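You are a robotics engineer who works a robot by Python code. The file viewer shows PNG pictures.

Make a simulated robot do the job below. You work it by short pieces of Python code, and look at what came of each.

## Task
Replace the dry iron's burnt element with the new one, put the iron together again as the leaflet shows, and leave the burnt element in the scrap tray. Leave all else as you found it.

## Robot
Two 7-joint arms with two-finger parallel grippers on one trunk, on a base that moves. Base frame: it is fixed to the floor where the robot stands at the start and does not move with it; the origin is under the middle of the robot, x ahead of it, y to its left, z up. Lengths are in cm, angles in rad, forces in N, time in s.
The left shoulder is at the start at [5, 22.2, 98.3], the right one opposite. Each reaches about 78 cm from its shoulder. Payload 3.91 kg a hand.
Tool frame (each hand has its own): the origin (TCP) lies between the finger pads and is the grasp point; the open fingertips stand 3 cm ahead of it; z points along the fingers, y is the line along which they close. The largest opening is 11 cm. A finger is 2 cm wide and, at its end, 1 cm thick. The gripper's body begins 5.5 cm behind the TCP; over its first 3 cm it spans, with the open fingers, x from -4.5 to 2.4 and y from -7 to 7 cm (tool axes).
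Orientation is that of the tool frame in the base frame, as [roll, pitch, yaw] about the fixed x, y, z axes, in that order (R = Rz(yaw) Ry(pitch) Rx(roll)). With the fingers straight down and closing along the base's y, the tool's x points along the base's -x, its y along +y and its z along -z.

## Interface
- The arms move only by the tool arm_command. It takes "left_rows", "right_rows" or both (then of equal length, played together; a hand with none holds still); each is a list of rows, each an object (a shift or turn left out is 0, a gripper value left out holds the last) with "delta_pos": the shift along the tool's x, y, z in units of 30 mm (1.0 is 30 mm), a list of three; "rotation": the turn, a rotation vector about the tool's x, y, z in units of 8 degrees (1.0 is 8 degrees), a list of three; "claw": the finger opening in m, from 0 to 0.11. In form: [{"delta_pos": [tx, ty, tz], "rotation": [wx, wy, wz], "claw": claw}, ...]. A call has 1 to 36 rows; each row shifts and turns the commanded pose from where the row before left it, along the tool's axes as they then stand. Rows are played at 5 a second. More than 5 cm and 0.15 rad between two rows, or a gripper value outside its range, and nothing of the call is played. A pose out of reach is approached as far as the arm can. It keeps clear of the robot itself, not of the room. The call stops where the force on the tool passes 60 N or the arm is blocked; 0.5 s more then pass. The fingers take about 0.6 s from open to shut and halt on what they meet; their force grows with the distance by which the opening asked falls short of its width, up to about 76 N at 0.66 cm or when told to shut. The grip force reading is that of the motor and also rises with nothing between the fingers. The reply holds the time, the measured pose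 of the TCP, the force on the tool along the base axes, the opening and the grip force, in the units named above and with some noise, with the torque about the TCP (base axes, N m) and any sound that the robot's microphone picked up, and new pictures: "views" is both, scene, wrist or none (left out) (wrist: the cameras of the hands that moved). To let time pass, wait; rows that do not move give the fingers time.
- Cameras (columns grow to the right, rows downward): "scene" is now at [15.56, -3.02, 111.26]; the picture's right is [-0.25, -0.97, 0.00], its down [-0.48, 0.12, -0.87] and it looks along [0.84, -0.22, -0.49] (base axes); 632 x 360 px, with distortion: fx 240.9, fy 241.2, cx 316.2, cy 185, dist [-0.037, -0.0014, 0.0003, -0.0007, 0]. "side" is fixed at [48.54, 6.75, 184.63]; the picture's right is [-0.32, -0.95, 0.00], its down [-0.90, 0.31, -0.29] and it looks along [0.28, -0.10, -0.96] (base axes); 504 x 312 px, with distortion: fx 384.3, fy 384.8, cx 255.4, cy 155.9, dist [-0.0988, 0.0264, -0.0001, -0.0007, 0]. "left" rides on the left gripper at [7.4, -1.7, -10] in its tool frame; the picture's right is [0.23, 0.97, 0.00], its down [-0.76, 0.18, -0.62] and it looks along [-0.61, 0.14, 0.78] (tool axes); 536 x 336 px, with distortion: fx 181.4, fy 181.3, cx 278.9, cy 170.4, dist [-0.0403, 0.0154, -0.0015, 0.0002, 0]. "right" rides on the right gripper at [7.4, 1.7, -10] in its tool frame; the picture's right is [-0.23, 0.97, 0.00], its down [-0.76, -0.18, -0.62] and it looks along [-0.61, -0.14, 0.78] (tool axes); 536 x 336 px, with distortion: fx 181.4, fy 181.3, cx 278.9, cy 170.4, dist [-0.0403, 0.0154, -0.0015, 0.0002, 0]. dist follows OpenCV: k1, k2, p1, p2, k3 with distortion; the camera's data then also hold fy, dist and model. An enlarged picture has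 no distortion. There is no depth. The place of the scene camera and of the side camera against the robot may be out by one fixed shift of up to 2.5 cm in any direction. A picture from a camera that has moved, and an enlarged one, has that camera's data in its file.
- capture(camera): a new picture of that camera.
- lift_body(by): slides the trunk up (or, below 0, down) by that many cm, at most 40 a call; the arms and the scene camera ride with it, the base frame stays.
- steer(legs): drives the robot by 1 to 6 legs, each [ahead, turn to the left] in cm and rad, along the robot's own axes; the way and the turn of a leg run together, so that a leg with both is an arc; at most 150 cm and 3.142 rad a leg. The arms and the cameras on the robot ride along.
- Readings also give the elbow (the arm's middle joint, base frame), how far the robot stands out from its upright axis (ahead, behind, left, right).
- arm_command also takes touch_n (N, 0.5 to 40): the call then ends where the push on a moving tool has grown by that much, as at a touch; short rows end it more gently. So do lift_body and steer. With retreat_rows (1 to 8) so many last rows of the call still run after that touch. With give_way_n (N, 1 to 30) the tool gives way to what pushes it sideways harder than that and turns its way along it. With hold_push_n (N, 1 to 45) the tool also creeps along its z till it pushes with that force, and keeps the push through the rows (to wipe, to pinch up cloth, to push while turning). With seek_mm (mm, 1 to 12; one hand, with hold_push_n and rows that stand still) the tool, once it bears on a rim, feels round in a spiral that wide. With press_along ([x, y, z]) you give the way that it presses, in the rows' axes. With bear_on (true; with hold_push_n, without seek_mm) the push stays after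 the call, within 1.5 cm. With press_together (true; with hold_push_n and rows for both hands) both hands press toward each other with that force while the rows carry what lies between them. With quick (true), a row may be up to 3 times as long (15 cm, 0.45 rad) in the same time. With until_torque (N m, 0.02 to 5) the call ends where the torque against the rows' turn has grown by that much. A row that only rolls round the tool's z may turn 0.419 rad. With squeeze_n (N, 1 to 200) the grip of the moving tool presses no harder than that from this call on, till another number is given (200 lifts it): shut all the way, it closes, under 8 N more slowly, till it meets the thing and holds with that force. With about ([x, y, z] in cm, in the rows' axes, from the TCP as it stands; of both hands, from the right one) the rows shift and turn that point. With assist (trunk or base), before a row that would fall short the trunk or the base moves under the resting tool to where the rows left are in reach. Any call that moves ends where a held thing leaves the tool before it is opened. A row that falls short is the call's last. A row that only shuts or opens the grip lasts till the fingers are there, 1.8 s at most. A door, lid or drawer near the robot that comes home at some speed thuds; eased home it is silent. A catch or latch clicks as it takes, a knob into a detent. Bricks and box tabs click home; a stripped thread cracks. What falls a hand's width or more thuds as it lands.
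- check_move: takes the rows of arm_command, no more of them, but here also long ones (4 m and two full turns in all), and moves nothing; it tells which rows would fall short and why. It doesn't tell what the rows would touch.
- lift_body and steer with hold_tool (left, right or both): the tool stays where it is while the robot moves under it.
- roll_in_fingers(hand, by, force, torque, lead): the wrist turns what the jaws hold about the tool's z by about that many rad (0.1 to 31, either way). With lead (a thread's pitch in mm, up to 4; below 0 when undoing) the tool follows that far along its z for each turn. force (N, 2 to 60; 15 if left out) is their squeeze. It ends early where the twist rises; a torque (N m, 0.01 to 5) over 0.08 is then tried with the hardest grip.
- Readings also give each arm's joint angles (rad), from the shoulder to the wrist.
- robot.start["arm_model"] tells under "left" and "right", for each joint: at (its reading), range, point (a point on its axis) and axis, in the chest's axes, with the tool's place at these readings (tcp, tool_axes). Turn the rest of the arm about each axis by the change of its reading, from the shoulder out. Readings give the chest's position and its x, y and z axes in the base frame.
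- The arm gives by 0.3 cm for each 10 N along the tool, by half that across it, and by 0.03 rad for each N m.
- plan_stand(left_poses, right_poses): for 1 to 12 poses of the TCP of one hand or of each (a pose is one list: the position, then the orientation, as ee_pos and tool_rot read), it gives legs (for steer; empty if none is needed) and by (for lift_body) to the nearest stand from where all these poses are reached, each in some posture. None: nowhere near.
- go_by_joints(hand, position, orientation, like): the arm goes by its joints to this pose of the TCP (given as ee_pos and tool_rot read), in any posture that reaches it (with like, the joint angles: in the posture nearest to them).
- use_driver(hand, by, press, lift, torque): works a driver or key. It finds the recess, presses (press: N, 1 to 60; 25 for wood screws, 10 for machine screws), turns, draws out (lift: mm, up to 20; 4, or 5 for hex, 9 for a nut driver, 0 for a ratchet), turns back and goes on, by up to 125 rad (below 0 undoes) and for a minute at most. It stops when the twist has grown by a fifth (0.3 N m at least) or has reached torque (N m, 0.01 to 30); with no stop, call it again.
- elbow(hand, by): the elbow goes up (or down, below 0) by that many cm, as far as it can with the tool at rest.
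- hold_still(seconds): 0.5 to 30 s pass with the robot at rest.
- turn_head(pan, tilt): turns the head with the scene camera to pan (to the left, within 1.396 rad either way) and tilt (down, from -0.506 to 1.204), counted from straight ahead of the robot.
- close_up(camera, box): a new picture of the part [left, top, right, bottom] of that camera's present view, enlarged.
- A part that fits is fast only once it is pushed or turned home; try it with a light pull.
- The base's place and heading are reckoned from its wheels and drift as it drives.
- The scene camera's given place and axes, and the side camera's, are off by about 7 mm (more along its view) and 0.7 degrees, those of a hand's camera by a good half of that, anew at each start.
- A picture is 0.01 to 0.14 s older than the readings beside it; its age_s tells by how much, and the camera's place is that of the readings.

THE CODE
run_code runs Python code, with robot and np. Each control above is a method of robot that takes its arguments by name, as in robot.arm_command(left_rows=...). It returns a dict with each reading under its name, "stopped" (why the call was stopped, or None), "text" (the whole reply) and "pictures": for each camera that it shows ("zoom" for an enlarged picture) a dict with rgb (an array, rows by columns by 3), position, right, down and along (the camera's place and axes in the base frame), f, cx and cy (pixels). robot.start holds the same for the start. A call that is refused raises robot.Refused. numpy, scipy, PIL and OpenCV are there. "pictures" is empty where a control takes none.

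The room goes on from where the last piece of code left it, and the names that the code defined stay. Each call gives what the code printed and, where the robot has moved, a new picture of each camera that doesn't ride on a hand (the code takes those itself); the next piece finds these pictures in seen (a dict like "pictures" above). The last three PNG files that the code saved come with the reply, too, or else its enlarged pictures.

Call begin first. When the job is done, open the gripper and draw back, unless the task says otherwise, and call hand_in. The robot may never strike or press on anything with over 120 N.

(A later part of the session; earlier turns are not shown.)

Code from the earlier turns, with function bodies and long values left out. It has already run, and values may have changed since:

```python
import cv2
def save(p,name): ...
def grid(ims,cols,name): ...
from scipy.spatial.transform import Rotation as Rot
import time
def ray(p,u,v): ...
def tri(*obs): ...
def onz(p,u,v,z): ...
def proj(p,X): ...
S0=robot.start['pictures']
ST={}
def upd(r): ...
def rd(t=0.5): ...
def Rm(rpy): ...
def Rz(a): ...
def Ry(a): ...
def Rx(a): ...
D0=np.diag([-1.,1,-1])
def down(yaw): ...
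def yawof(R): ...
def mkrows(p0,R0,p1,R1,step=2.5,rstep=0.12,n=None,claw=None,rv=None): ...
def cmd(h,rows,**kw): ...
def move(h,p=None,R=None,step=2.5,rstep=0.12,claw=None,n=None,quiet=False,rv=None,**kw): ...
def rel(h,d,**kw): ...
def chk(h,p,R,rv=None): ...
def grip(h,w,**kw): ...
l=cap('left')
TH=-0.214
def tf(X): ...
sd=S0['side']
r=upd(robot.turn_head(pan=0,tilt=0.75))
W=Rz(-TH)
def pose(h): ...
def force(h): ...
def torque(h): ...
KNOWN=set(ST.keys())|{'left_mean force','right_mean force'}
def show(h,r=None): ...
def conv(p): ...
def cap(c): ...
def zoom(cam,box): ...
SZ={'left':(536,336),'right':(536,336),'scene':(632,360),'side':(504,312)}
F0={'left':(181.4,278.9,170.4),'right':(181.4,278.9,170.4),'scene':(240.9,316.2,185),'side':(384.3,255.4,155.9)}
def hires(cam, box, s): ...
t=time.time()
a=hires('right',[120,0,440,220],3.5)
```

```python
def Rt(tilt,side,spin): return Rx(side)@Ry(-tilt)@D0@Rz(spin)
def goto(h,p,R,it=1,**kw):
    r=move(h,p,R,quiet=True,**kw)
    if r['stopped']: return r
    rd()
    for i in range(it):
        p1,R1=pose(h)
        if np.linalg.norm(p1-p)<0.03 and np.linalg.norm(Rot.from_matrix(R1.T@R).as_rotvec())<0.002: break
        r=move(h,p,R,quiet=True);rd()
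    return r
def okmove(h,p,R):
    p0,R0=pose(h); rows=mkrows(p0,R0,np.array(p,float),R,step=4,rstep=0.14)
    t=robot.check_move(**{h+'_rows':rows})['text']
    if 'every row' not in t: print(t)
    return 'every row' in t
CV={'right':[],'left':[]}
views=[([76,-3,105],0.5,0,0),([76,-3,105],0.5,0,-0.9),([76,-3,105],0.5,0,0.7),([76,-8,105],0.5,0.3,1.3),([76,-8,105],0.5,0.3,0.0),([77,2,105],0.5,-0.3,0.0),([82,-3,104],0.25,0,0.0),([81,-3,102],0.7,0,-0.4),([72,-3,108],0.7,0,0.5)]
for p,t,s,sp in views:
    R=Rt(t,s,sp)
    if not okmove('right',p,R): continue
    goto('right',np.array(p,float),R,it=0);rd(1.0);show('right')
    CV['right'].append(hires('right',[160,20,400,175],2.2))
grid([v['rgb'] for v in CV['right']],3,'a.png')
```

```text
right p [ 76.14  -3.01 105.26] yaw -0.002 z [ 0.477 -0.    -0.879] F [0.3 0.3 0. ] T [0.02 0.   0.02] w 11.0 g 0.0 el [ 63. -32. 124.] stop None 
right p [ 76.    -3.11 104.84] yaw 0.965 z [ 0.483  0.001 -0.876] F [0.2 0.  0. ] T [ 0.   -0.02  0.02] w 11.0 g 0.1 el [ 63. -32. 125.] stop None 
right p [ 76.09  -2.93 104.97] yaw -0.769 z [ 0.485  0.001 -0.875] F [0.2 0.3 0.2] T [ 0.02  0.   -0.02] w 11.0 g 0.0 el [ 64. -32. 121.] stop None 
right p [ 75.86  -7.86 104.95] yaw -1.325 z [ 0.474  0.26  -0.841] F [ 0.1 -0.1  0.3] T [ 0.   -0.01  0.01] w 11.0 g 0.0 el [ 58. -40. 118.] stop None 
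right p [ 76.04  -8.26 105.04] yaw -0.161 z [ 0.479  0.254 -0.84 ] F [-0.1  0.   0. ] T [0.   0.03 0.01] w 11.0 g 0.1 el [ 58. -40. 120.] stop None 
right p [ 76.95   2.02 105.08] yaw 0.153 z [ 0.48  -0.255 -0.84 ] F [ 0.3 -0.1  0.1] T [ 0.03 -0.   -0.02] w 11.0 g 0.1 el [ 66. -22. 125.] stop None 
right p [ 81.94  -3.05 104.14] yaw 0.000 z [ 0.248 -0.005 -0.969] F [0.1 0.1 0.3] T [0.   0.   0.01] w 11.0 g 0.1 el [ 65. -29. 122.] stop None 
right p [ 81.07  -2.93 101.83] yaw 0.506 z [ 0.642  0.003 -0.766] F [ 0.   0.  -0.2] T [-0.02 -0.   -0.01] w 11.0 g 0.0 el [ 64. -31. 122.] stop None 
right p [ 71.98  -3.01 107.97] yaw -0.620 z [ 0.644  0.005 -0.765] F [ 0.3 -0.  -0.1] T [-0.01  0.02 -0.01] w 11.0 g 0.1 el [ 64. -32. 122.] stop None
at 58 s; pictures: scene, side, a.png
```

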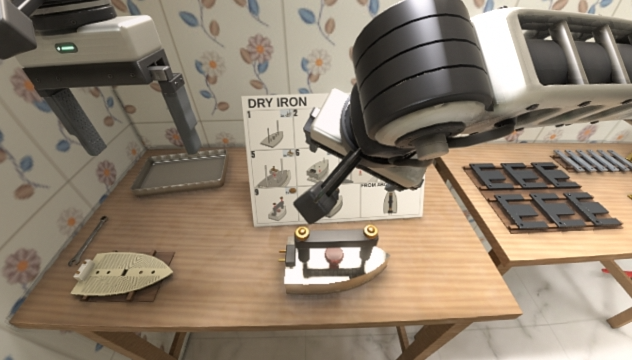

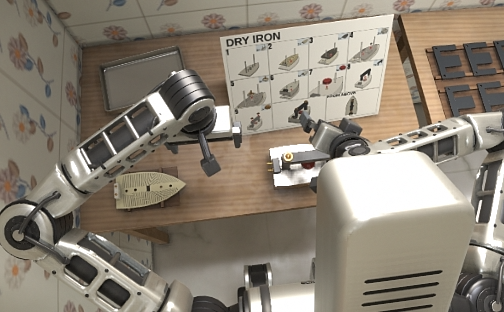

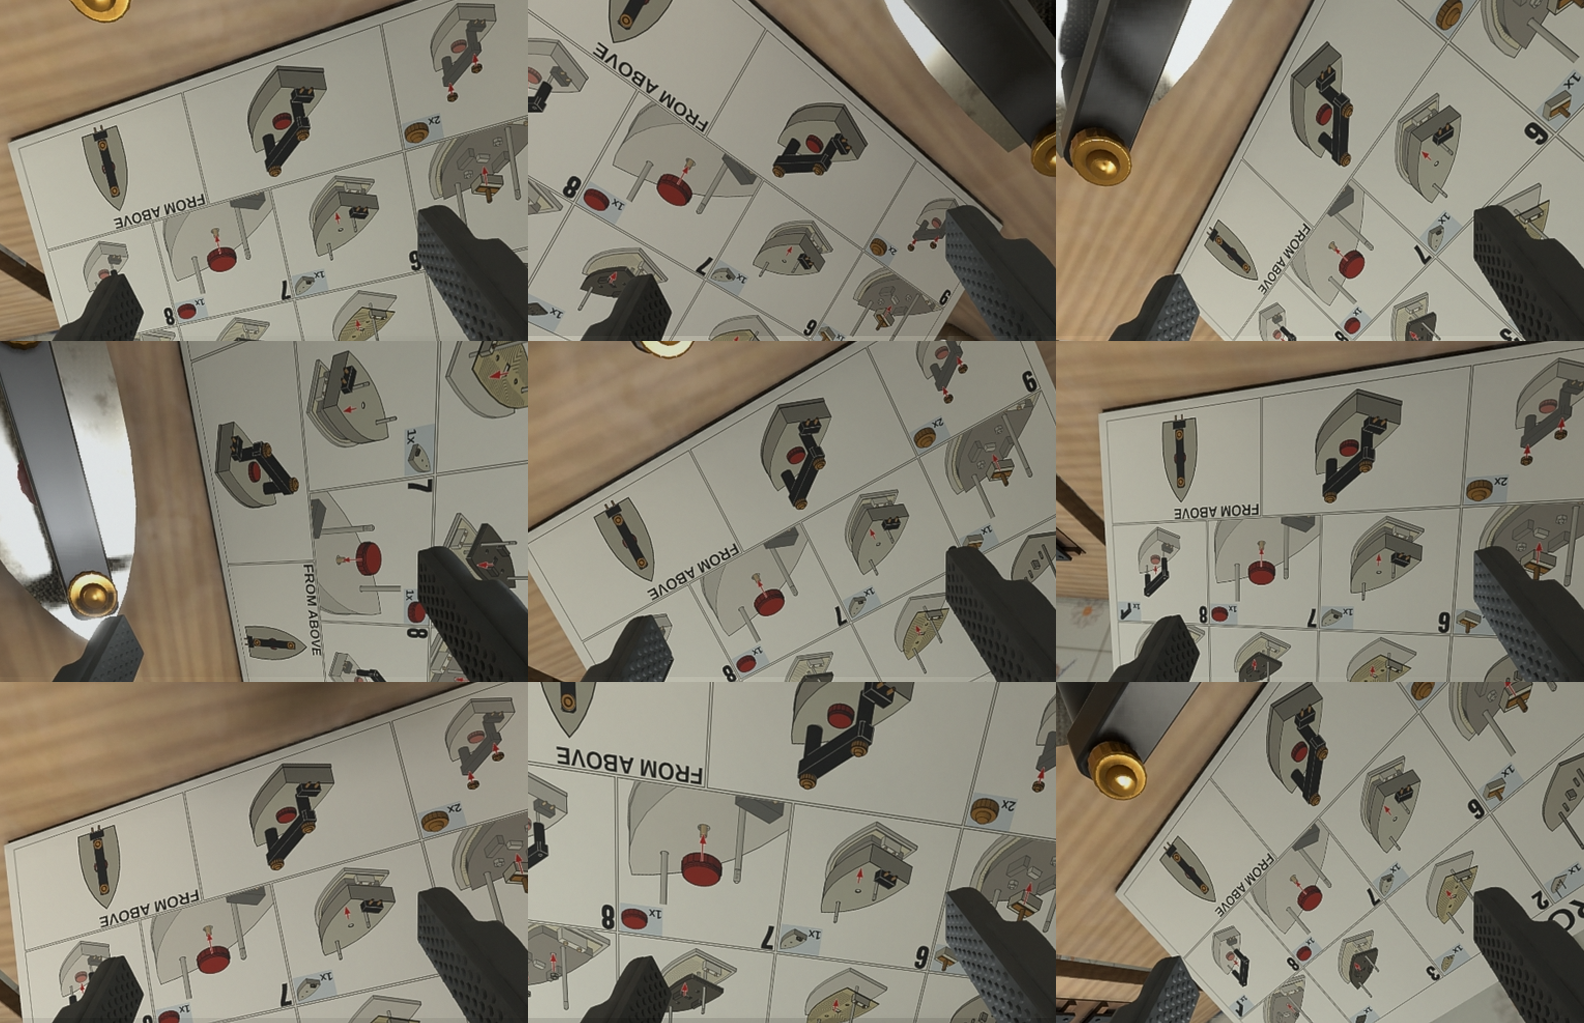

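```python
move('right',[68,-24,108],down(0))
move('left',[72,6,108],down(0))
for p,t,s,sp in views:
    p=[p[0],-p[1]+0,p[2]];R=Rt(t,-s,-sp)
    if not okmove('left',p,R): continue
    goto('left',np.array(p,float),R,it=0);rd(1.0);show('left')
    CV['left'].append(hires('left',[160,20,400,175],2.2))
move('left',[68,20,108],down(0))
grid([v['rgb'] for v in CV['left']],3,'a.png')
import pickle; pickle.dump(CV,open('cv.pkl','wb'))
```

```text
right p [ 67.92 -24.   108.19] yaw 0.002 z [ 0.001 -0.002 -1.   ] F [ 0.4  0.3 -0.6] T [0.   0.04 0.01] w 11.0 g 0.0 el [ 50. -46. 120.] stop None {"right joints allow a turn about the tool's z of": [5.236, -0.698]}
    ["right joints allow a turn about the tool's z of: [5.236, -0.698]"]
left p [ 72.12   5.98 108.21] yaw -0.001 z [-0.001  0.001 -1.   ] F [-0.   0.1 -0.8] T [ 0.01 -0.03  0.02] w 11.0 g 0.1 el [ 64.  34. 127.] stop None {"left joints allow a turn about the tool's z of": [4.363, -2.269]}
    ["left joints allow a turn about the tool's z of: [4.363, -2.269]"]
left p [ 76.05   3.   105.07] yaw 0.002 z [ 0.479 -0.005 -0.878] F [-0.   0.1 -0. ] T [-0.    0.01  0.04] w 11.0 g 0.1 el [ 65.  31. 128.] stop None 
left p [ 75.99   2.98 104.85] yaw -0.961 z [ 0.477  0.002 -0.879] F [-0.3  0.1 -0.2] T [ 0.01 -0.01 -0.02] w 11.0 g 0.0 el [ 64.  30. 130.] stop None 
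left p [ 75.76   3.05 105.14] yaw 0.771 z [ 0.485  0.006 -0.874] F [-0.  -0.2 -0.1] T [-0.03 -0.04  0.  ] w 11.0 g 0.2 el [ 65.  31. 127.] stop None 
left p [ 76.14   7.89 105.03] yaw 1.325 z [ 0.474 -0.266 -0.839] F [ 0.1 -0.   0.1] T [ 0.03 -0.   -0.05] w 11.0 g 0.0 el [ 62.  41. 123.] stop None 
left p [ 75.87   8.04 104.96] yaw 0.162 z [ 0.481 -0.256 -0.839] F [ 0.  -0.   0.3] T [ 0.02  0.02 -0.01] w 11.0 g 0.0 el [ 61.  41. 126.] stop None 
left p [ 77.05  -2.01 104.94] yaw -0.155 z [ 0.479  0.259 -0.839] F [-0.1 -0.4  0.1] T [0.   0.   0.01] w 11.0 g 0.1 el [ 65.  20. 129.] stop None 
left p [ 82.03   2.94 103.98] yaw -0.004 z [ 0.248  0.004 -0.969] F [-0.1 -0.1  0.1] T [-0.01 -0.03  0.02] w 11.0 g 0.0 el [ 66.  29. 126.] stop None 
left p [ 80.93   2.93 102.08] yaw -0.506 z [ 0.64  -0.004 -0.768] F [0.  0.1 0.1] T [0.03 0.02 0.01] w 11.0 g 0.1 el [ 65.  30. 127.] stop None 
left p [ 72.07   3.11 107.93] yaw 0.625 z [ 0.647  0.003 -0.763] F [-0.   0.1 -0.1] T [ 0.01 -0.01  0.  ] w 11.0 g 0.0 el [ 64.  31. 129.] stop None 
left p [ 67.92  19.92 108.09] yaw 0.001 z [-0.005 -0.003 -1.   ] F [-0.4 -0.7 -1. ] T [0.01 0.02 0.01] w 11.0 g 0.1 el [ 57.  47. 125.] stop None {"left joints allow a turn about the tool's z of": [4.189, -1.745]}
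    ["left joints allow a turn about the tool's z of: [4.189, -1.745]"]
at 94 s; pictures: scene, side, a.png
```

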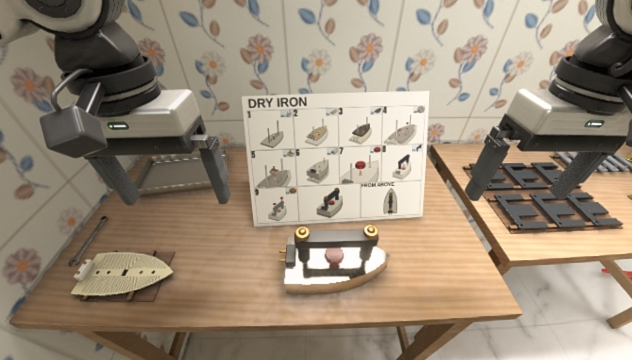

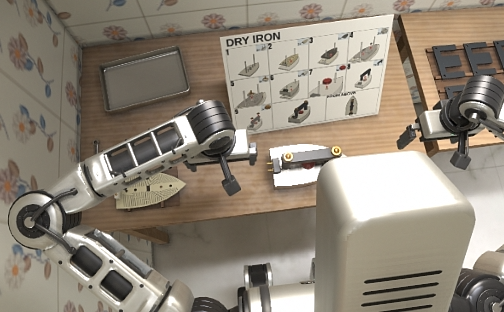

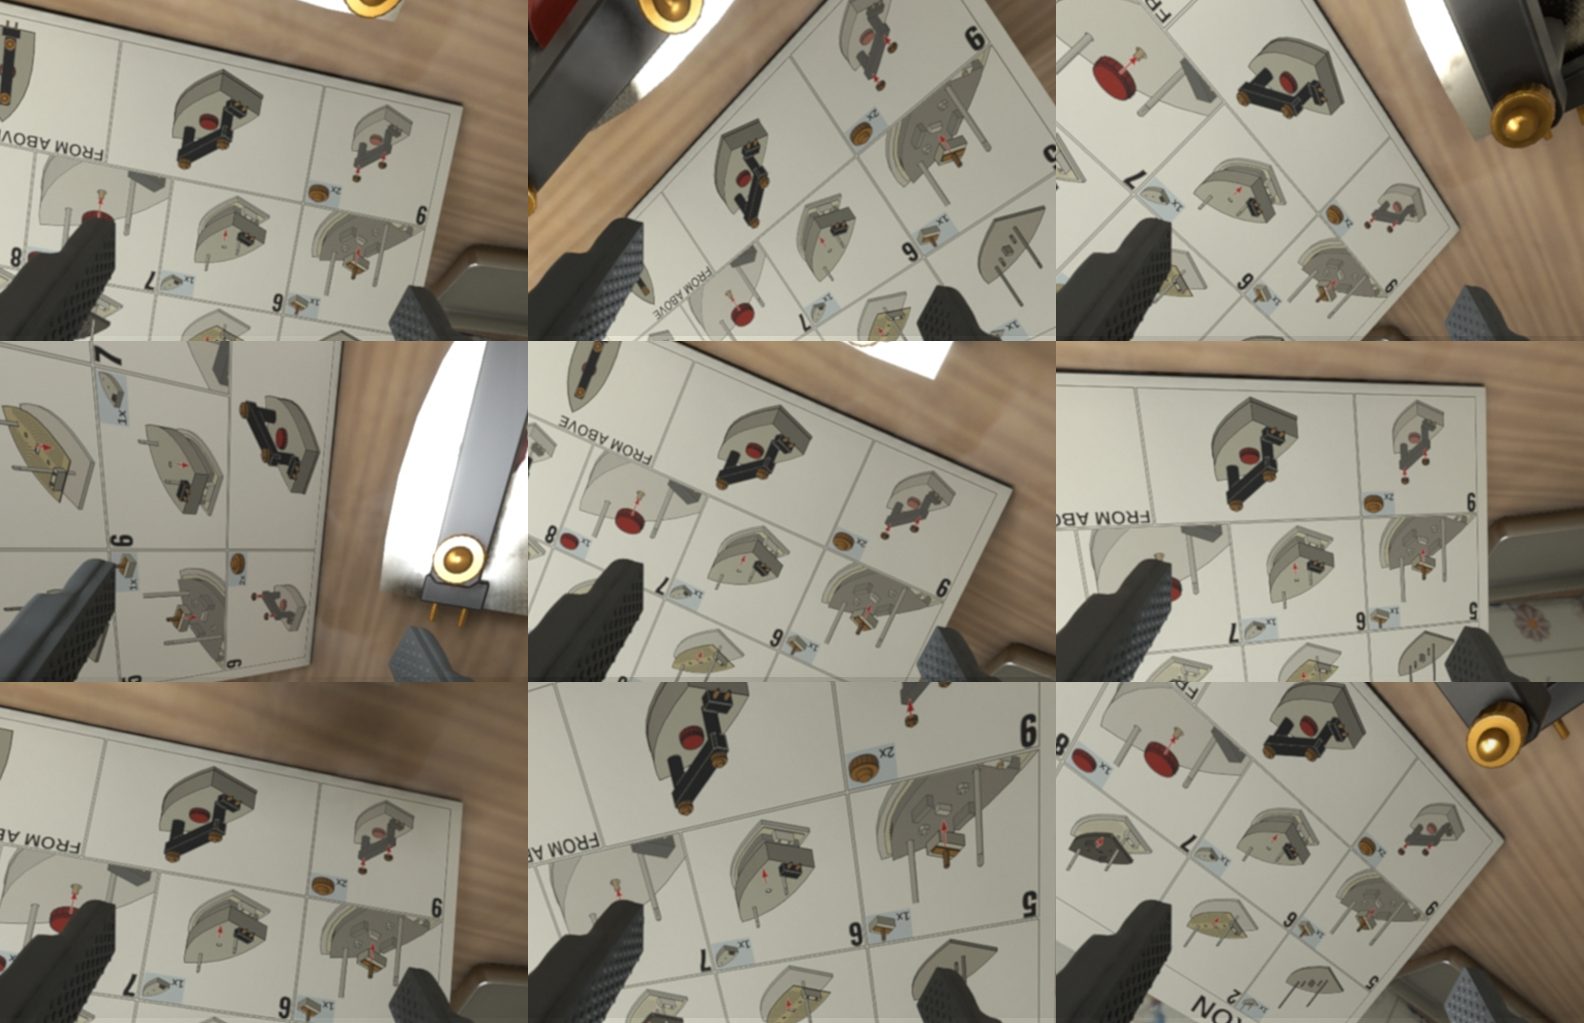

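```python
from scipy.optimize import least_squares
def Rc(p): 
    M=np.array([p['right'],p['down'],p['along']]).T
    u,s,vt=np.linalg.svd(M); return u@vt
for h in CV:
    print(h); 
    print(np.mean([v['tcp'][1].T@(v['position']-v['tcp'][0]) for v in CV[h]],0),np.std([v['tcp'][1].T@(v['position']-v['tcp'][0]) for v in CV[h]],0))
    print(np.mean([v['tcp'][1].T@Rc(v) for v in CV[h]],0))
ref=hires('scene',[235,85,435,232],5)
def gray(p): return cv2.cvtColor(p['rgb'],cv2.COLOR_RGB2GRAY)
# ortho on approximate plane
O=np.array([84.2,18.3,80.4]);ex=np.array([0.045,-1,0]);ex/=np.linalg.norm(ex);ey=np.array([15.75,0.7,26.8]);ey-=ex*(ex@ey);ey/=np.linalg.norm(ey)
PPC=22
def Hplane(p,O,ex,ey,ppc):
    K=np.array([[p['f'],0,p['cx']],[0,p['f'],p['cy']],[0,0,1]])
    return K@Rc(p).T@np.array([ex/ppc,ey/ppc,O-p['position']]).T
def orth(p,size=(45*PPC,33*PPC)):
    H=Hplane(p,O-ex-ey,ex,ey,PPC)
    return cv2.warpPerspective(gray(p),H,size,flags=cv2.INTER_CUBIC|cv2.WARP_INVERSE_MAP),H
og,Href=orth(ref)
sift=cv2.SIFT_create(4000);k0,d0=sift.detectAndCompute(og,None)
pts=cv2.goodFeaturesToTrack(og,400,0.05,14,blockSize=9)[:,0]
def nrm(g):
    g=g.astype(np.float32);return cv2.GaussianBlur(g,(0,0),1.2)
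OBS=[]
for h in CV:
  for iv,v in enumerate(CV[h]):
    g,H=orth(v);k1,d1=sift.detectAndCompute(g,None)
    m=[a for a,b in cv2.BFMatcher().knnMatch(d0,d1,k=2) if a.distance<0.8*b.distance and np.hypot(*(np.array(k0[a.queryIdx].pt)-k1[a.trainIdx].pt))<60]
    A=np.float32([k0[a.queryIdx].pt for a in m]);B=np.float32([k1[a.trainIdx].pt for a in m])
    H2,inl=cv2.findHomography(A,B,cv2.RANSAC,2.0)
    Ht=H@H2
    g=cv2.warpPerspective(gray(v),Ht,og.shape[::-1],flags=cv2.INTER_CUBIC|cv2.WARP_INVERSE_MAP)
    G0,G1=nrm(og),nrm(g);ob=[]
    for j,(x,y) in enumerate(pts.astype(int)):
        if x<22 or y<22 or x>og.shape[1]-23 or y>og.shape[0]-23: continue
        c=cv2.matchTemplate(G1[y-19:y+20,x-19:x+20],G0[y-15:y+16,x-15:x+16],cv2.TM_CCOEFF_NORMED)
        iy,ix=np.unravel_index(c.argmax(),c.shape)
        if c.max()<0.9 or ix in(0,8) or iy in(0,8): continue
        dx=0.5*(c[iy,ix-1]-c[iy,ix+1])/(c[iy,ix-1]-2*c[iy,ix]+c[iy,ix+1]);dy=0.5*(c[iy-1,ix]-c[iy+1,ix])/(c[iy-1,ix]-2*c[iy,ix]+c[iy+1,ix])
        q=Ht@np.array([x+ix-4+dx,y+iy-4+dy,1]);r0=np.linalg.inv(np.eye(3))@Href@np.array([x,y,1.])
        ob.append((r0[0]/r0[2],r0[1]/r0[2],q[0]/q[2],q[1]/q[2]))
    ob=np.array(ob);Hh,inl2=cv2.findHomography(ob[:,:2],ob[:,2:],cv2.RANSAC,0.8);ob=ob[inl2[:,0]>0]
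    e=cv2.perspectiveTransform(ob[None,:,:2],Hh)[0]-ob[:,2:]
    print(h,iv,len(m),inl.sum(),len(ob),e.std())
    OBS.append((h,iv,ob))
```

```text
right
[ 7.267  1.684 -9.98 ] [0.091 0.087 0.081]
[[-0.227 -0.762 -0.606]
 [ 0.974 -0.178 -0.141]
 [ 0.    -0.623  0.783]]
left
[  7.46   -1.617 -10.024] [0.134 0.153 0.105]
[[ 0.227 -0.761 -0.608]
 [ 0.974  0.178  0.141]
 [ 0.    -0.624  0.782]]
right 0 338 314 149 0.057890915972988954
right 1 314 295 146 0.07004224963778537
right 2 265 253 117 0.0533618258471573
right 3 237 227 109 0.10478610781721856
right 4 329 306 156 0.05202238443788583
right 5 345 311 168 0.06219441436294943
right 6 306 285 122 0.06577672137782832
right 7 415 389 133 0.07730509472861315
right 8 319 292 188 0.05614839876613338
left 0 148 134 132 0.14237952667587558
left 1 115 107 129 0.14462147439455592
left 2 120 113 111 0.11416158867370299
left 3 90 82 102 0.1365511778180797
left 4 142 132 154 0.11665799196287235
left 5 143 130 133 0.13122609026476356
left 6 132 122 105 0.14153994417552557
left 7 145 140 110 0.09467491680802288
left 8 134 123 163 0.12172452119805255
at 94 s; pictures: 190_zoom.png, 191_zoom.png, 192_zoom.png
```

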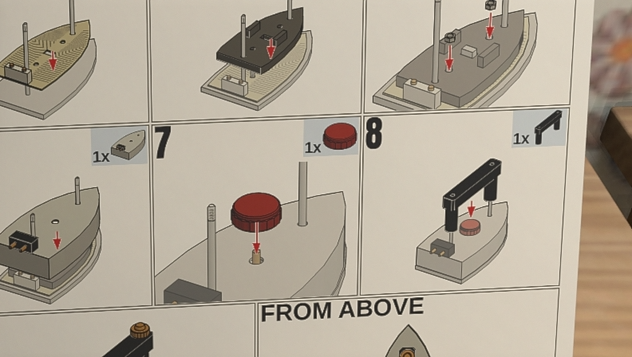

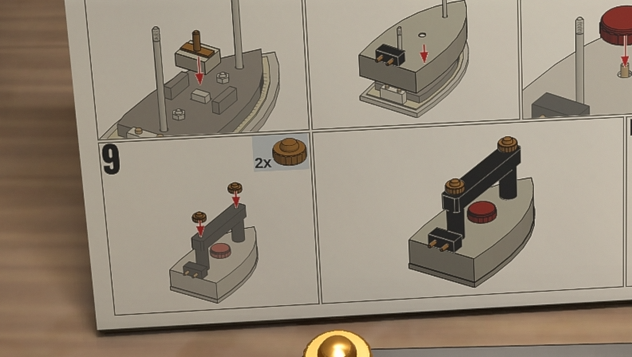

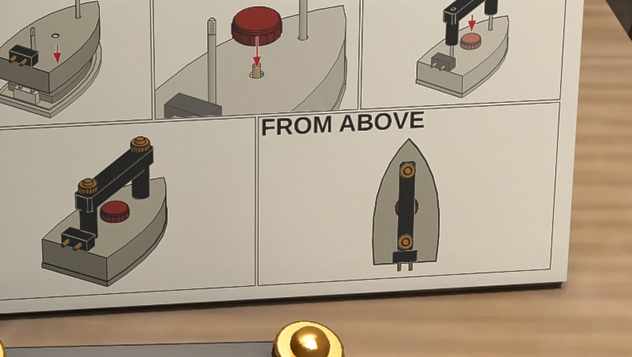

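```python
NOM={h:(np.mean([v['tcp'][1].T@(v['position']-v['tcp'][0]) for v in CV[h]],0),Rot.from_matrix([v['tcp'][1].T@Rc(v) for v in CV[h]]).mean().as_matrix()) for h in CV}
def rv(x): return Rot.from_rotvec(x).as_matrix()
def ba(x,per=False,ret=False):
    cs,Rs=ref['position']+x[0:3],Rc(ref)@rv(x[3:6])
    n=np.cross(ex,ey);Op=O+n*x[6];n=n+ex*x[7]+ey*x[8]
    res=[];st=[]
    for k,(h,iv,ob) in enumerate(OBS):
        v=CV[h][iv];o=9 if h=='right' else 15
        d=np.c_[(ob[:,0]-ref['cx'])/ref['f'],(ob[:,1]-ref['cy'])/ref['f'],np.ones(len(ob))]@Rs.T
        X=cs+d*(((Op-cs)@n)/(d@n))[:,None]
        p,R=v['tcp']
        if per: p=p+x[23+6*k:26+6*k];R=rv(x[26+6*k:29+6*k])@R
        c=p+R@(NOM[h][0]+x[o:o+3]);Rr=R@NOM[h][1]@rv(x[o+3:o+6])
        Y=(X-c)@Rr;f=v['f']*(1+x[21+(h=='left')])
        e=np.c_[Y[:,0]/Y[:,2]*f+v['cx']-ob[:,2],Y[:,1]/Y[:,2]*f+v['cy']-ob[:,3]]
        res.append(e.ravel()/0.25);st.append((e.mean(0),e.std()))
    if ret: return st
    res.append(x[21:23]/0.002)
    if per: res.append((x[23:].reshape(-1,6)/np.array([.05,.05,.05,.002,.002,.002])).ravel())
    return np.concatenate(res)
s=least_squares(ba,np.zeros(23),x_scale='jac');print(s.x[:9],'\nright',s.x[9:15],'\nleft',s.x[15:21],s.x[21:]);
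for m,e in ba(s.x,ret=True): print(m,round(e,2))
s2=least_squares(lambda x:ba(x,True),np.r_[s.x,np.zeros(6*len(OBS))],x_scale='jac',max_nfev=15);print(s2.x[:9],'\nright',s2.x[9:15],'\nleft',s2.x[15:21],s2.x[21:23]);print(s2.x[23:].reshape(-1,6))
```

```text
[ 0.014 -0.48  -1.668  0.009 -0.001  0.01   1.357  0.007 -0.009] 
right [ 0.285 -0.226 -0.503 -0.007 -0.     0.008] 
left [ 0.116 -0.039 -0.24   0.008 -0.007  0.002] [0.006 0.002]
[-0.235 -1.115] 0.53
[-0.478  0.414] 0.46
[-0.482 -0.942] 0.43
[-0.145  0.675] 0.57
[0.721 0.825] 0.36
[ 0.298 -0.502] 0.46
[ 0.161 -0.168] 0.21
[-0.304  0.44 ] 0.56
[0.338 0.249] 0.17
[-0.551 -0.329] 0.28
[0.267 0.449] 0.27
[-1.48 -0.29] 0.65
[0.134 0.452] 0.36
[-0.219  0.361] 0.45
[-0.995 -0.205] 0.48
[ 1.36  -1.118] 1.27
[0.74  0.751] 0.28
[ 0.594 -0.23 ] 0.48
[-0.191 -0.486 -1.499  0.01  -0.001  0.006  1.351  0.008 -0.01 ] 
right [ 0.168 -0.173 -0.497 -0.007 -0.001  0.003] 
left [ 0.174 -0.228 -0.307  0.005 -0.001 -0.   ] [-0.     0.001]
[[ 0.017 -0.017 -0.125  0.    -0.     0.   ]
 [-0.001 -0.042  0.026  0.001 -0.001 -0.001]
 [-0.068 -0.011 -0.013 -0.001  0.001  0.004]
 [ 0.032 -0.056 -0.01   0.001  0.001 -0.   ]
 [ 0.054  0.041 -0.004  0.001 -0.002 -0.001]
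 [ 0.022  0.036 -0.042 -0.001  0.001 -0.001]
 [-0.02  -0.015 -0.01   0.001 -0.    -0.001]
 [-0.063 -0.023  0.079  0.     0.    -0.001]
 [-0.002  0.018  0.08  -0.    -0.     0.001]
 [-0.008 -0.021 -0.039 -0.002 -0.001 -0.   ]
 [-0.044 -0.013  0.071  0.001 -0.     0.   ]
 [ 0.107 -0.069 -0.001  0.     0.    -0.   ]
 [ 0.045  0.028 -0.031  0.001  0.002  0.   ]
 [ 0.022  0.022 -0.019 -0.002 -0.001 -0.001]
 [-0.01  -0.063 -0.013  0.     0.    -0.001]
 [-0.092  0.098 -0.032 -0.    -0.    -0.   ]
 [ 0.004  0.068  0.094  0.001  0.     0.001]
 [ 0.005  0.019 -0.009 -0.001  0.001  0.001]]
at 94 s; pictures: none, as the robot has not moved
```

```python
XB=s2.x.copy()
CAL={'right':(NOM['right'][0]+XB[9:12],NOM['right'][1]@rv(XB[12:15])),'left':(NOM['left'][0]+XB[15:18],NOM['left'][1]@rv(XB[18:21]))}
print(CAL)
def ref3d(uv,x=None):
    x=XB if x is None else x
    cs,Rs=ref['position']+x[0:3],Rc(ref)@rv(x[3:6]);n=np.cross(ex,ey);Op=O+n*x[6];n=n+ex*x[7]+ey*x[8]
    d=np.c_[(uv[:,0]-ref['cx'])/ref['f'],(uv[:,1]-ref['cy'])/ref['f'],np.ones(len(uv))]@Rs.T
    return cs+d*(((Op-cs)@n)/(d@n))[:,None]
def matchleaf(v):
    g,H=orth(v);k1,d1=sift.detectAndCompute(g,None)
    m=[a for a,b in cv2.BFMatcher().knnMatch(d0,d1,k=2) if a.distance<0.8*b.distance and np.hypot(*(np.array(k0[a.queryIdx].pt)-k1[a.trainIdx].pt))<90]
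    A=np.float32([k0[a.queryIdx].pt for a in m]);B=np.float32([k1[a.trainIdx].pt for a in m])
    H2,inl=cv2.findHomography(A,B,cv2.RANSAC,2.0);Ht=H@H2
    g=cv2.warpPerspective(gray(v),Ht,og.shape[::-1],flags=cv2.INTER_CUBIC|cv2.WARP_INVERSE_MAP)
    G0,G1=nrm(og),nrm(g);ob=[]
    for j,(x,y) in enumerate(pts.astype(int)):
        if x<22 or y<22 or x>og.shape[1]-23 or y>og.shape[0]-23: continue
        c=cv2.matchTemplate(G1[y-19:y+20,x-19:x+20],G0[y-15:y+16,x-15:x+16],cv2.TM_CCOEFF_NORMED)
        iy,ix=np.unravel_index(c.argmax(),c.shape)
        if c.max()<0.9 or ix in(0,8) or iy in(0,8): continue
        dx=0.5*(c[iy,ix-1]-c[iy,ix+1])/(c[iy,ix-1]-2*c[iy,ix]+c[iy,ix+1]);dy=0.5*(c[iy-1,ix]-c[iy+1,ix])/(c[iy-1,ix]-2*c[iy,ix]+c[iy+1,ix])
        q=Ht@np.array([x+ix-4+dx,y+iy-4+dy,1]);r0=Href@np.array([x,y,1.])
        ob.append((r0[0]/r0[2],r0[1]/r0[2],q[0]/q[2],q[1]/q[2]))
    ob=np.array(ob);Hh,inl2=cv2.findHomography(ob[:,:2],ob[:,2:],cv2.RANSAC,0.8);return ob[inl2[:,0]>0]
def pnp(v,h,ob=None):
    if ob is None: ob=matchleaf(v)
    X=ref3d(ob[:,:2]);p0,R0=v['tcp']
    def f(x):
        p=p0+x[:3];R=rv(x[3:])@R0;Y=(X-(p+R@CAL[h][0]))@(R@CAL[h][1])
        return np.r_[Y[:,0]/Y[:,2]*v['f']+v['cx']-ob[:,2],Y[:,1]/Y[:,2]*v['f']+v['cy']-ob[:,3]]
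    x=least_squares(f,np.zeros(6)).x;return p0+x[:3],rv(x[3:])@R0
AM=robot.start['arm_model']
def fk(h,q=None,st=None):
    st=st or ST;m=AM[h];q=st[h+'_joint angles'] if q is None else q
    R=np.eye(3);t=np.zeros(3)
    for i in range(7):
        a=np.array(m['axis'][i]);a=a/np.linalg.norm(a);Ri=rv(a*(q[i]-m['at'][i]));pt=np.array(m['point'][i])
        t=t+R@(pt-Ri@pt);R=R@Ri
    return R@np.array(m['tcp'])+t,R@np.array(m['tool_axes']).T
def chest(st=None):
    st=st or ST;return W@np.array(st['chest position']),W@np.array(st['chest axes']).T
move('right',[77,-4,104],Rt(0.5,0,0));rd(1.0)
LOG=[];pc,Rcm=pose('right')
for d in ([0,0,0],[0.1,0,0],[0.1,0,0],[0,0.1,0],[0,-0.1,0],[0,0,0],[0,0,-2],[0,0,2],[0,3,0],[0,-3,0],[0,-3,0],[0,3,0],[-0.2,0,0]):
    upd(robot.arm_command(right_rows=[{'delta_pos':[x/3 for x in d]}]));p1=pose('right')[0];rd(1.0);pc=pc+Rcm@np.array(d,float)
    v=zoom('right',[160,22,404,175]);v['tcp']=pose('right');pv,Rv=pnp(v,'right')
    pf,Rf=fk('right');c,Rch=chest()
    pcam=v['position']-Rc(v)@NOM['right'][1].T@NOM['right'][0]
    LOG.append((pc,p1,v['tcp'][0],pv,pcam,pf,c))
    print(d,'ee1',np.round(p1-pc,2),'ee',np.round(v['tcp'][0]-pc,2),'vis',np.round(pv-pc,2),'cam',np.round(pcam-pc,2),'fk',np.round(Rch@pf-pc+LOG[0][6],2),'chest',np.round(c,2),ST['robot x, y, heading'],'rot',Rot.from_matrix(v['tcp'][1]@Rcm.T).as_rotvec(),Rot.from_matrix(Rv@Rcm.T).as_rotvec())
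```

```text
{'right': (array([  7.435,   1.512, -10.477]), array([[-0.23 , -0.757, -0.611],
       [ 0.973, -0.179, -0.143],
       [-0.001, -0.628,  0.778]])), 'left': (array([  7.634,  -1.845, -10.331]), array([[ 0.227, -0.764, -0.604],
       [ 0.974,  0.179,  0.14 ],
       [ 0.001, -0.62 ,  0.784]]))}
right p [ 77.08  -4.07 103.84] yaw -0.004 z [ 0.478  0.004 -0.879] F [-0.5 -0.1 -0.4] T [-0.03 -0.01  0.02] w 11.0 g 0.0 el [ 64. -33. 120.] stop None {"right joints allow a turn about the tool's z of": [4.887, -1.396]}
    ["right joints allow a turn about the tool's z of: [4.887, -1.396]"]
[0, 0, 0] ee1 [0. 0. 0.] ee [0.   0.   0.01] vis [0.06 0.04 0.09] cam [0.04 0.1  0.12] fk [0.16 0.05 0.03] chest [ 32.1    3.06 118.1 ] [31.65, -4.12, -0.218] rot [0. 0. 0.] [ 0.     0.001 -0.002]
[0.1, 0, 0] ee1 [ 0.03 -0.02  0.09] ee [ 0.04 -0.04  0.1 ] vis [0.05 0.04 0.13] cam [0.02 0.   0.15] fk [0.16 0.05 0.07] chest [ 32.1    3.06 118.1 ] [31.65, -4.12, -0.218] rot [0. 0. 0.] [-0.     0.    -0.002]
[0.1, 0, 0] ee1 [0.06 0.02 0.09] ee [0.06 0.02 0.09] vis [0.04 0.04 0.08] cam [-0.05  0.03  0.12] fk [0.19 0.03 0.03] chest [ 32.1    3.06 118.1 ] [31.65, -4.12, -0.218] rot [0. 0. 0.] [-0.     0.    -0.002]
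[0, 0.1, 0] ee1 [-0.02 -0.07 -0.01] ee [-0.01 -0.08 -0.01] vis [0.03 0.03 0.08] cam [-0.1   0.06  0.03] fk [ 0.2  -0.02  0.03] chest [ 32.1    3.06 118.1 ] [31.65, -4.12, -0.218] rot [0. 0. 0.] [ 0.    -0.    -0.002]
[0, -0.1, 0] ee1 [-0.01  0.02 -0.01] ee [-0.01  0.01 -0.01] vis [0.03 0.13 0.08] cam [-0.1   0.16  0.03] fk [0.2  0.08 0.03] chest [ 32.1    3.06 118.1 ] [31.65, -4.12, -0.218] rot [0. 0. 0.] [ 0.     0.    -0.002]
[0, 0, 0] ee1 [-0.01  0.02 -0.01] ee [-0.01  0.02 -0.01] vis [0.03 0.13 0.08] cam [-0.1   0.16  0.03] fk [0.2  0.08 0.03] chest [ 32.1    3.06 118.1 ] [31.65, -4.12, -0.218] rot [0. 0. 0.] [ 0.    -0.    -0.002]
[0, 0, -2] ee1 [-0.01  0.06  0.1 ] ee [-0.01  0.07  0.06] vis [0.02 0.09 0.04] cam [0.   0.08 0.06] fk [ 0.12  0.1  -0.01] chest [ 32.1    3.06 118.1 ] [31.65, -4.12, -0.218] rot [-0.001  0.001 -0.002] [-0.     0.001 -0.002]
[0, 0, 2] ee1 [0.04 0.03 0.01] ee [0.04 0.03 0.02] vis [ 0.03  0.06 -0.  ] cam [-0.03  0.02  0.13] fk [ 0.15  0.06 -0.11] chest [ 32.1    3.06 118.1 ] [31.65, -4.12, -0.218] rot [-0.001  0.001 -0.002] [-0.     0.    -0.002]
[0, 3, 0] ee1 [-0.03  0.1  -0.04] ee [-0.03  0.15 -0.06] vis [ 0.06  0.12 -0.03] cam [-0.08  0.14 -0.06] fk [ 0.18  0.17 -0.12] chest [ 32.1    3.06 118.1 ] [31.65, -4.12, -0.218] rot [-0.003  0.001 -0.001] [-0.003  0.001 -0.002]
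[0, -3, 0] ee1 [-0.04  0.11  0.07] ee [0.01 0.18 0.15] vis [0.02 0.13 0.12] cam [0.04 0.15 0.23] fk [0.11 0.14 0.06] chest [ 32.1    3.06 118.1 ] [31.65, -4.12, -0.218] rot [-0.003  0.001 -0.001] [-0.003  0.001 -0.002]
[0, -3, 0] ee1 [-0.01  0.1   0.17] ee [0.   0.13 0.17] vis [0.01 0.13 0.14] cam [-0.08  0.21  0.17] fk [0.12 0.13 0.07] chest [ 32.1    3.06 118.1 ] [31.65, -4.12, -0.218] rot [-0.003  0.    -0.001] [-0.003  0.002 -0.002]
[0, 3, 0] ee1 [0.01 0.07 0.2 ] ee [0.   0.03 0.2 ] vis [0.03 0.15 0.13] cam [0.05 0.25 0.12] fk [0.15 0.18 0.07] chest [ 32.1    3.06 118.1 ] [31.65, -4.12, -0.218] rot [-0.002  0.003 -0.002] [-0.003  0.001 -0.002]
[-0.2, 0, 0] ee1 [0.07 0.22 0.09] ee [0.06 0.23 0.11] vis [0.06 0.15 0.14] cam [0.05 0.25 0.14] fk [0.18 0.15 0.08] chest [ 32.1    3.06 118.1 ] [31.65, -4.12, -0.218] rot [-0.002  0.001  0.   ] [-0.003  0.002 -0.002]
at 117 s; pictures: scene, side, 227_zoom.png, 230_zoom.png, 233_zoom.png
```

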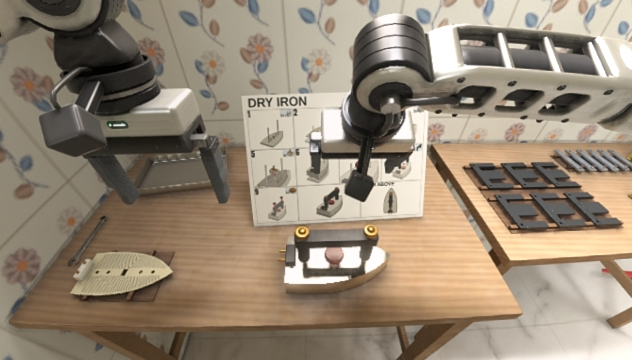

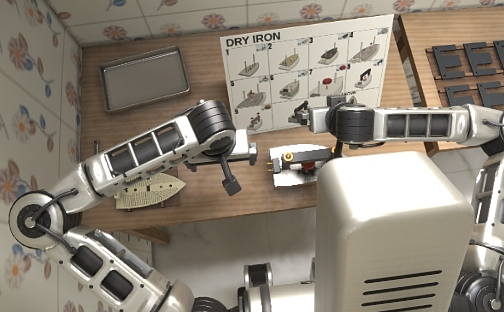

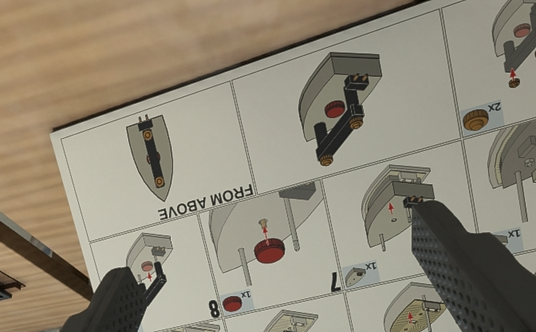

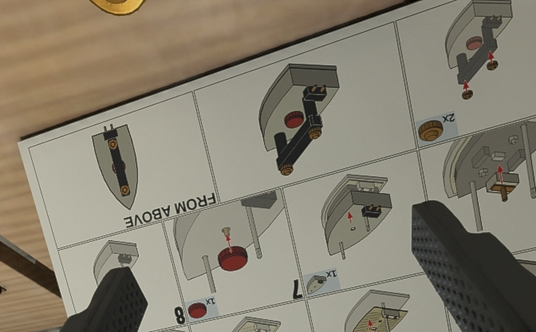

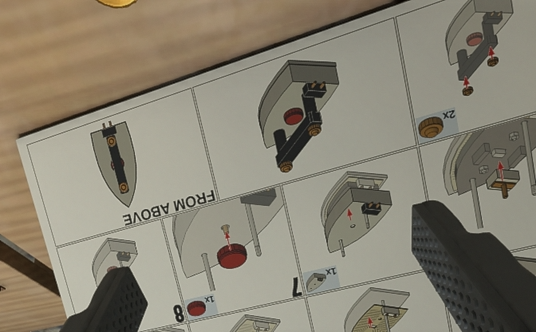

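```python
DAT={'left':[],'right':[]};EST={}
def rawpose(h): return W@np.array(ST[h+'_ee_pos'],float),W@Rm(ST[h+'_tool_rot'])
def fkw(h):
    pf,Rf=fk(h);u,s_,vt=np.linalg.svd(Rf);Rf=u@vt;c,Rch=chest();u,s_,vt=np.linalg.svd(Rch);Rch=u@vt
    return c+Rch@pf,Rch@Rf
def upd(r,log=False):
    ST.clear(); ST.update({k:v for k,v in r.items() if k!='pictures'}); EST.clear()
    if log:
        for h in DAT:
            q=np.array(ST[h+'_joint angles']);pf,Rf=fkw(h);p,R=rawpose(h);c=np.array(ST['chest position'])
            e=np.r_[p-pf,Rot.from_matrix(R@Rf.T).as_rotvec()]
            if DAT[h] and np.abs(DAT[h][-1][0]-q).max()<0.0015 and np.abs(DAT[h][-1][1]-c).max()<0.03: continue
            if np.abs(e[:3]).max()<1.0: DAT[h].append((q,c,e))
    return r
def rd(t=0.5): return upd(robot.hold_still(seconds=t),True)
def pose(h):
    if h in EST: return EST[h][0].copy(),EST[h][1].copy()
    q=np.array(ST[h+'_joint angles']);pf,Rf=fkw(h);p,R=rawpose(h);c=np.array(ST['chest position'])
    D=DAT[h][-300:]
    if not(D and np.abs(D[-1][0]-q).max()<0.0015 and np.abs(D[-1][1]-c).max()<0.03): D=D+[(q,c,np.r_[p-pf,Rot.from_matrix(R@Rf.T).as_rotvec()])]
    Q=np.array([d[0] for d in D]);C=np.array([d[1] for d in D]);E=np.array([d[2] for d in D])
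    se=np.exp(-((Q[:,None]-Q[None])**2).sum(2)/(2*1.5**2));sc=(np.abs(C[:,None]-C[None]).max(2)<0.035)*1.;I=np.eye(len(D))
    K=0.2**2*se+0.07**2*sc+0.025**2*I;ep=K[-1]@np.linalg.solve(K+0.06**2*I,E[:,:3])
    K=0.004**2*se+0.0005**2*sc+0.0006**2*I;er=K[-1]@np.linalg.solve(K+0.0015**2*I,E[:,3:])
    EST[h]=(pf+ep,rv(er)@Rf);return EST[h][0].copy(),EST[h][1].copy()
def fix(v,h,tcp=None):
    p,R=tcp or pose(h);v['tcp']=(p,R);v['position']=p+R@CAL[h][0];M=R@CAL[h][1]
    v['right'],v['down'],v['along']=M[:,0],M[:,1],M[:,2];v['cam']=h;v['w']=ST[h+'_width'];return v
def look(h,box=(140,0,420,200),s=3.5): return fix(hires(h,box,s),h)
def lookat(h,X,s=6,tiles=(1,1)):
    p,R=pose(h);Y=(np.array(X,float)-(p+R@CAL[h][0]))@(R@CAL[h][1]);u=278.9+181.4*Y[0]/Y[2];v=170.4+181.4*Y[1]/Y[2]
    w,hh=536/s*(tiles[0]*0.9+0.09),336/s*(tiles[1]*0.9+0.09)
    u=np.clip(u,w/2,536-w/2);v=np.clip(v,hh/2,336-hh/2)
    return look(h,(u-w/2,v-hh/2,u+w/2,v+hh/2),s)
def ortho(v,z,xr,yr,ppc=40,gridon=True):
    # top view: up = +x (away), left = +y
    H=Hplane(v,np.array([xr[1],yr[1],z]),np.array([0,-1.,0]),np.array([-1.,0,0]),ppc)
    im=cv2.warpPerspective(v['rgb'],H,(int((yr[1]-yr[0])*ppc),int((xr[1]-xr[0])*ppc)),flags=cv2.INTER_CUBIC|cv2.WARP_INVERSE_MAP)
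    if gridon:
        ov=im.copy()
        for x in range(int(np.ceil(xr[0])),int(xr[1])+1):
            r=int(round((xr[1]-x)*ppc));cv2.line(ov,(0,r),(im.shape[1],r),(0,255,255),1);cv2.putText(im,str(x),(2,r-2),0,0.4,(255,255,0),1);cv2.putText(ov,str(x),(2,r-2),0,0.4,(255,255,0),1)
        for y in range(int(np.ceil(yr[0])),int(yr[1])+1):
            c=int(round((yr[1]-y)*ppc));cv2.line(ov,(c,0),(c,im.shape[0]),(0,255,255),1);cv2.putText(im,str(y),(c+2,12),0,0.4,(255,255,0),1);cv2.putText(ov,str(y),(c+2,12),0,0.4,(255,255,0),1)
        im=cv2.addWeighted(im,0.75,ov,0.25,0)
    return im
def draw(v,polys,col=(0,255,0),im=None,closed=False):
    im=v['rgb'].copy() if im is None else im
    for P in polys:
        uv=np.array([proj(v,X) for X in P])
        if len(uv)==1: cv2.drawMarker(im,tuple(np.round(uv[0]).astype(int)),col,cv2.MARKER_CROSS,10,1)
        else: cv2.polylines(im,[np.round(uv*16).astype(np.int32)],closed,col,1,cv2.LINE_AA,4)
    return im
def circ(c,r,R=np.eye(3),n=48): return [np.array(c,float)+R@np.array([r*np.cos(a),r*np.sin(a),0]) for a in np.linspace(0,2*np.pi,n+1)]
def fingers(v):
    p,R=v['tcp'];w=v['w']/2
    return [[p+R@np.array(q) for q in([1,s*w,-2],[1,s*w,3],[-1,s*w,3],[-1,s*w,-2])] for s in(1,-1)]
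rd()
IV=[]
goto('right',np.array([79,-1,101.]),down(0));show('right');IV.append(look('right',(130,0,430,190),3.5))
goto('right',np.array([73,-8,101.]),down(np.pi/2));show('right');IV.append(look('right',(130,0,430,190),3.5))
grip('right',2.0);rd();f1=look('right',(240,95,329,210),6)
save(draw(IV[0],fingers(IV[0])),'a.png');save(draw(IV[1],fingers(IV[1])),'b.png');save(draw(f1,fingers(f1)),'c.png')
```

```text
right p [ 78.96  -1.15 101.05] yaw 0.001 z [ 0. -0. -1.] F [0.1 0.  0. ] T [-0.01 -0.    0.04] w 11.0 g 0.1 el [ 66. -27. 118.] stop None 
right p [ 74.78  -5.89 100.91] yaw 1.106 z [-0.001 -0.002 -1.   ] F [-0.1 -0.2  0.4] T [-0.01  0.01 -0.01] w 11.0 g 0.1 el [ 64. -32. 118.] stop None 
right p [ 74.78  -5.89 100.91] yaw 1.106 z [-0.001 -0.002 -1.   ] F [ 0.  -0.2  0. ] T [-0.02 -0.   -0.02] w 2.02 g 0.0 el [ 64. -32. 118.] stop None {"right joints allow a turn about the tool's z of": [5.934, 0.0]}
    ["right joints allow a turn about the tool's z of: [5.934, 0.0]"]
at 126 s; pictures: scene, side, a.png, b.png, c.png
```

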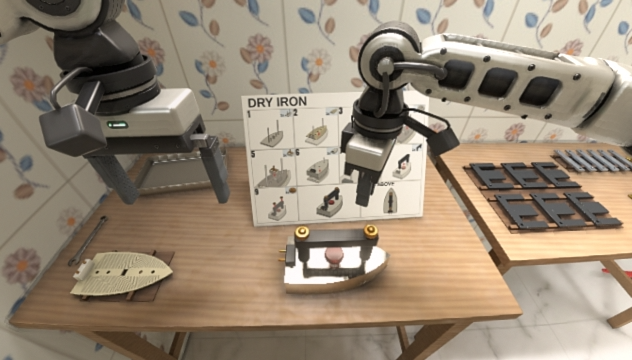

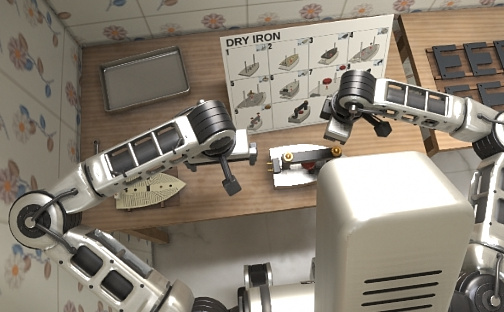

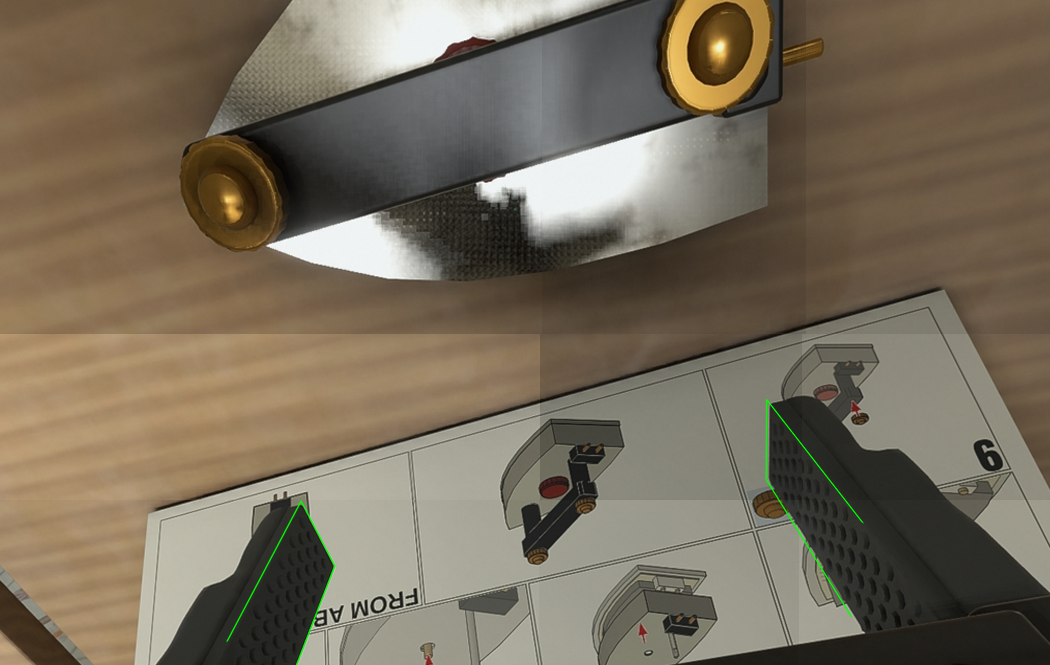

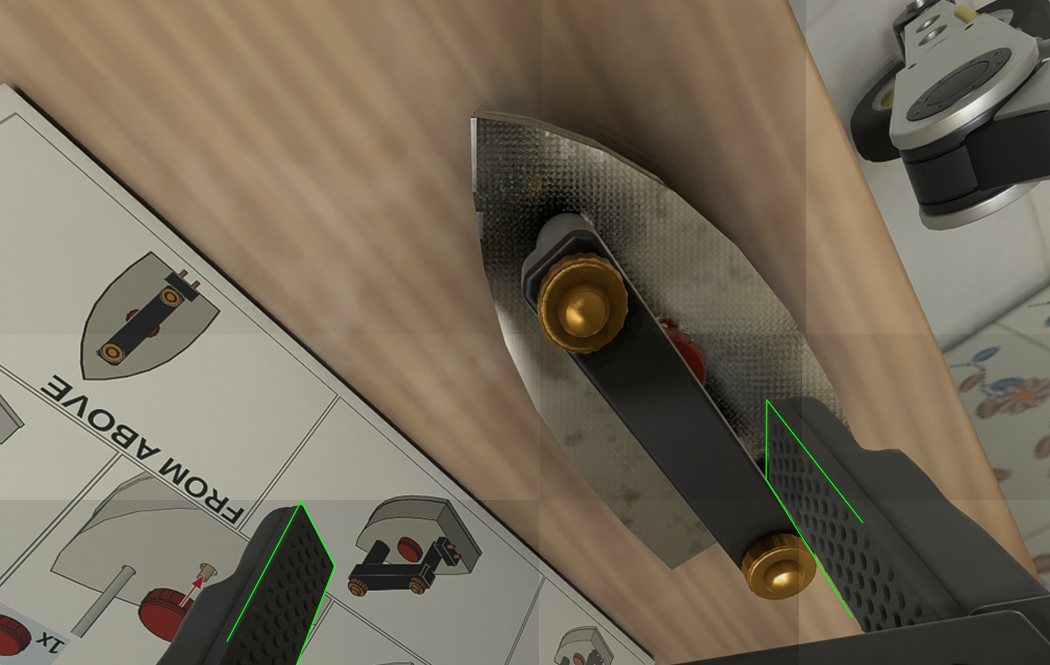

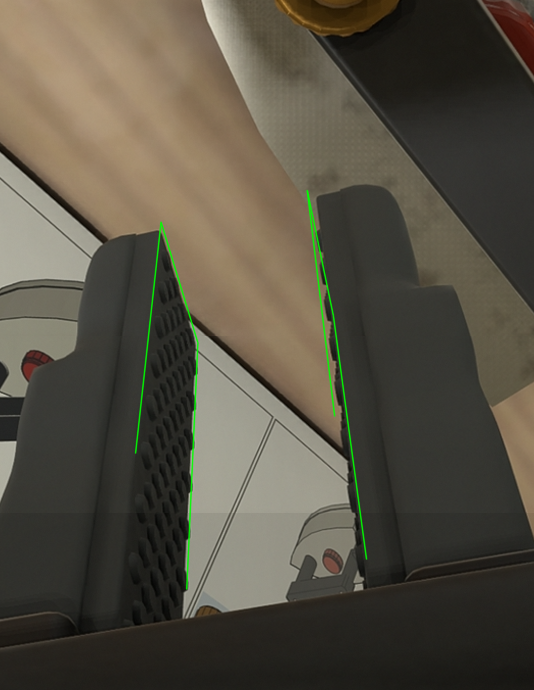

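```python
def extra():
    return [x for x in ST['text'].split('\n') if x.split(':')[0] not in KNOWN and 'joints allow' not in x]
def show(h,r=None):
    p,R=pose(h)
    print(h,'p',np.round(p,2),'yaw %.3f'%yawof(R),'z',R[:2,2],'F',np.round(force(h),1),'T',np.round(torque(h),2),'w',ST[h+'_width'],'g',ST[h+'_grip_force'],'el',np.round(W@np.array(ST[h+'_elbow']),0),'q7',ST[h+'_joint angles'][6],*( ['STOP',ST['stopped']] if ST['stopped'] else []),*extra())
def move(h,p=None,R=None,step=2.5,rstep=0.12,claw=None,n=None,quiet=False,rv=None,**kw):
    p0,R0=pose(h)
    p=p0 if p is None else np.array(p,float); R=R0 if R is None else R
    r=cmd(h,mkrows(p0,R0,p,R,step,rstep,n,claw,rv),**kw)
    if not quiet or r['stopped'] or extra(): show(h)
    return r
def goto(h,p,R=None,it=2,tol=0.04,**kw):
    p=np.array(p,float);R=pose(h)[1] if R is None else R
    r=move(h,p,R,quiet=True,**kw)
    if r['stopped']: return r
    rd()
    for i in range(it):
        p1,R1=pose(h)
        if np.linalg.norm(p1-p)<tol and np.linalg.norm(Rot.from_matrix(R1.T@R).as_rotvec())<0.003: break
        r=move(h,p,R,quiet=True);rd()
    show(h);return r
goto('right',[72,-2,102],down(0),claw=11,it=0);IV.append(look('right',(150,10,430,190),3.5))
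goto('right',[72.8,-2,102],down(-np.pi/2),it=0);IV.append(look('right',(150,0,430,190),3.5))
grid([ortho(v,93.2,(69,77),(-11,10),45) for v in IV],1,'a.png')
save(IV[2],'b.png');save(IV[3],'c.png')
```

```text
right p [ 72.01  -2.04 101.93] yaw -0.003 z [0.002 0.002] F [-0.2  0.1 -0.1] T [ 0.02  0.01 -0.04] w 11.01 g 0.0 el [ 65. -30. 118.] q7 -1.758
right p [ 72.87  -1.94 101.96] yaw -1.569 z [-0.002 -0.   ] F [ 0.1 -0.2 -0.4] T [ 0.03 -0.    0.  ] w 11.01 g 0.2 el [ 65. -30. 119.] q7 -0.216
at 133 s; pictures: scene, side, a.png, b.png, c.png
```

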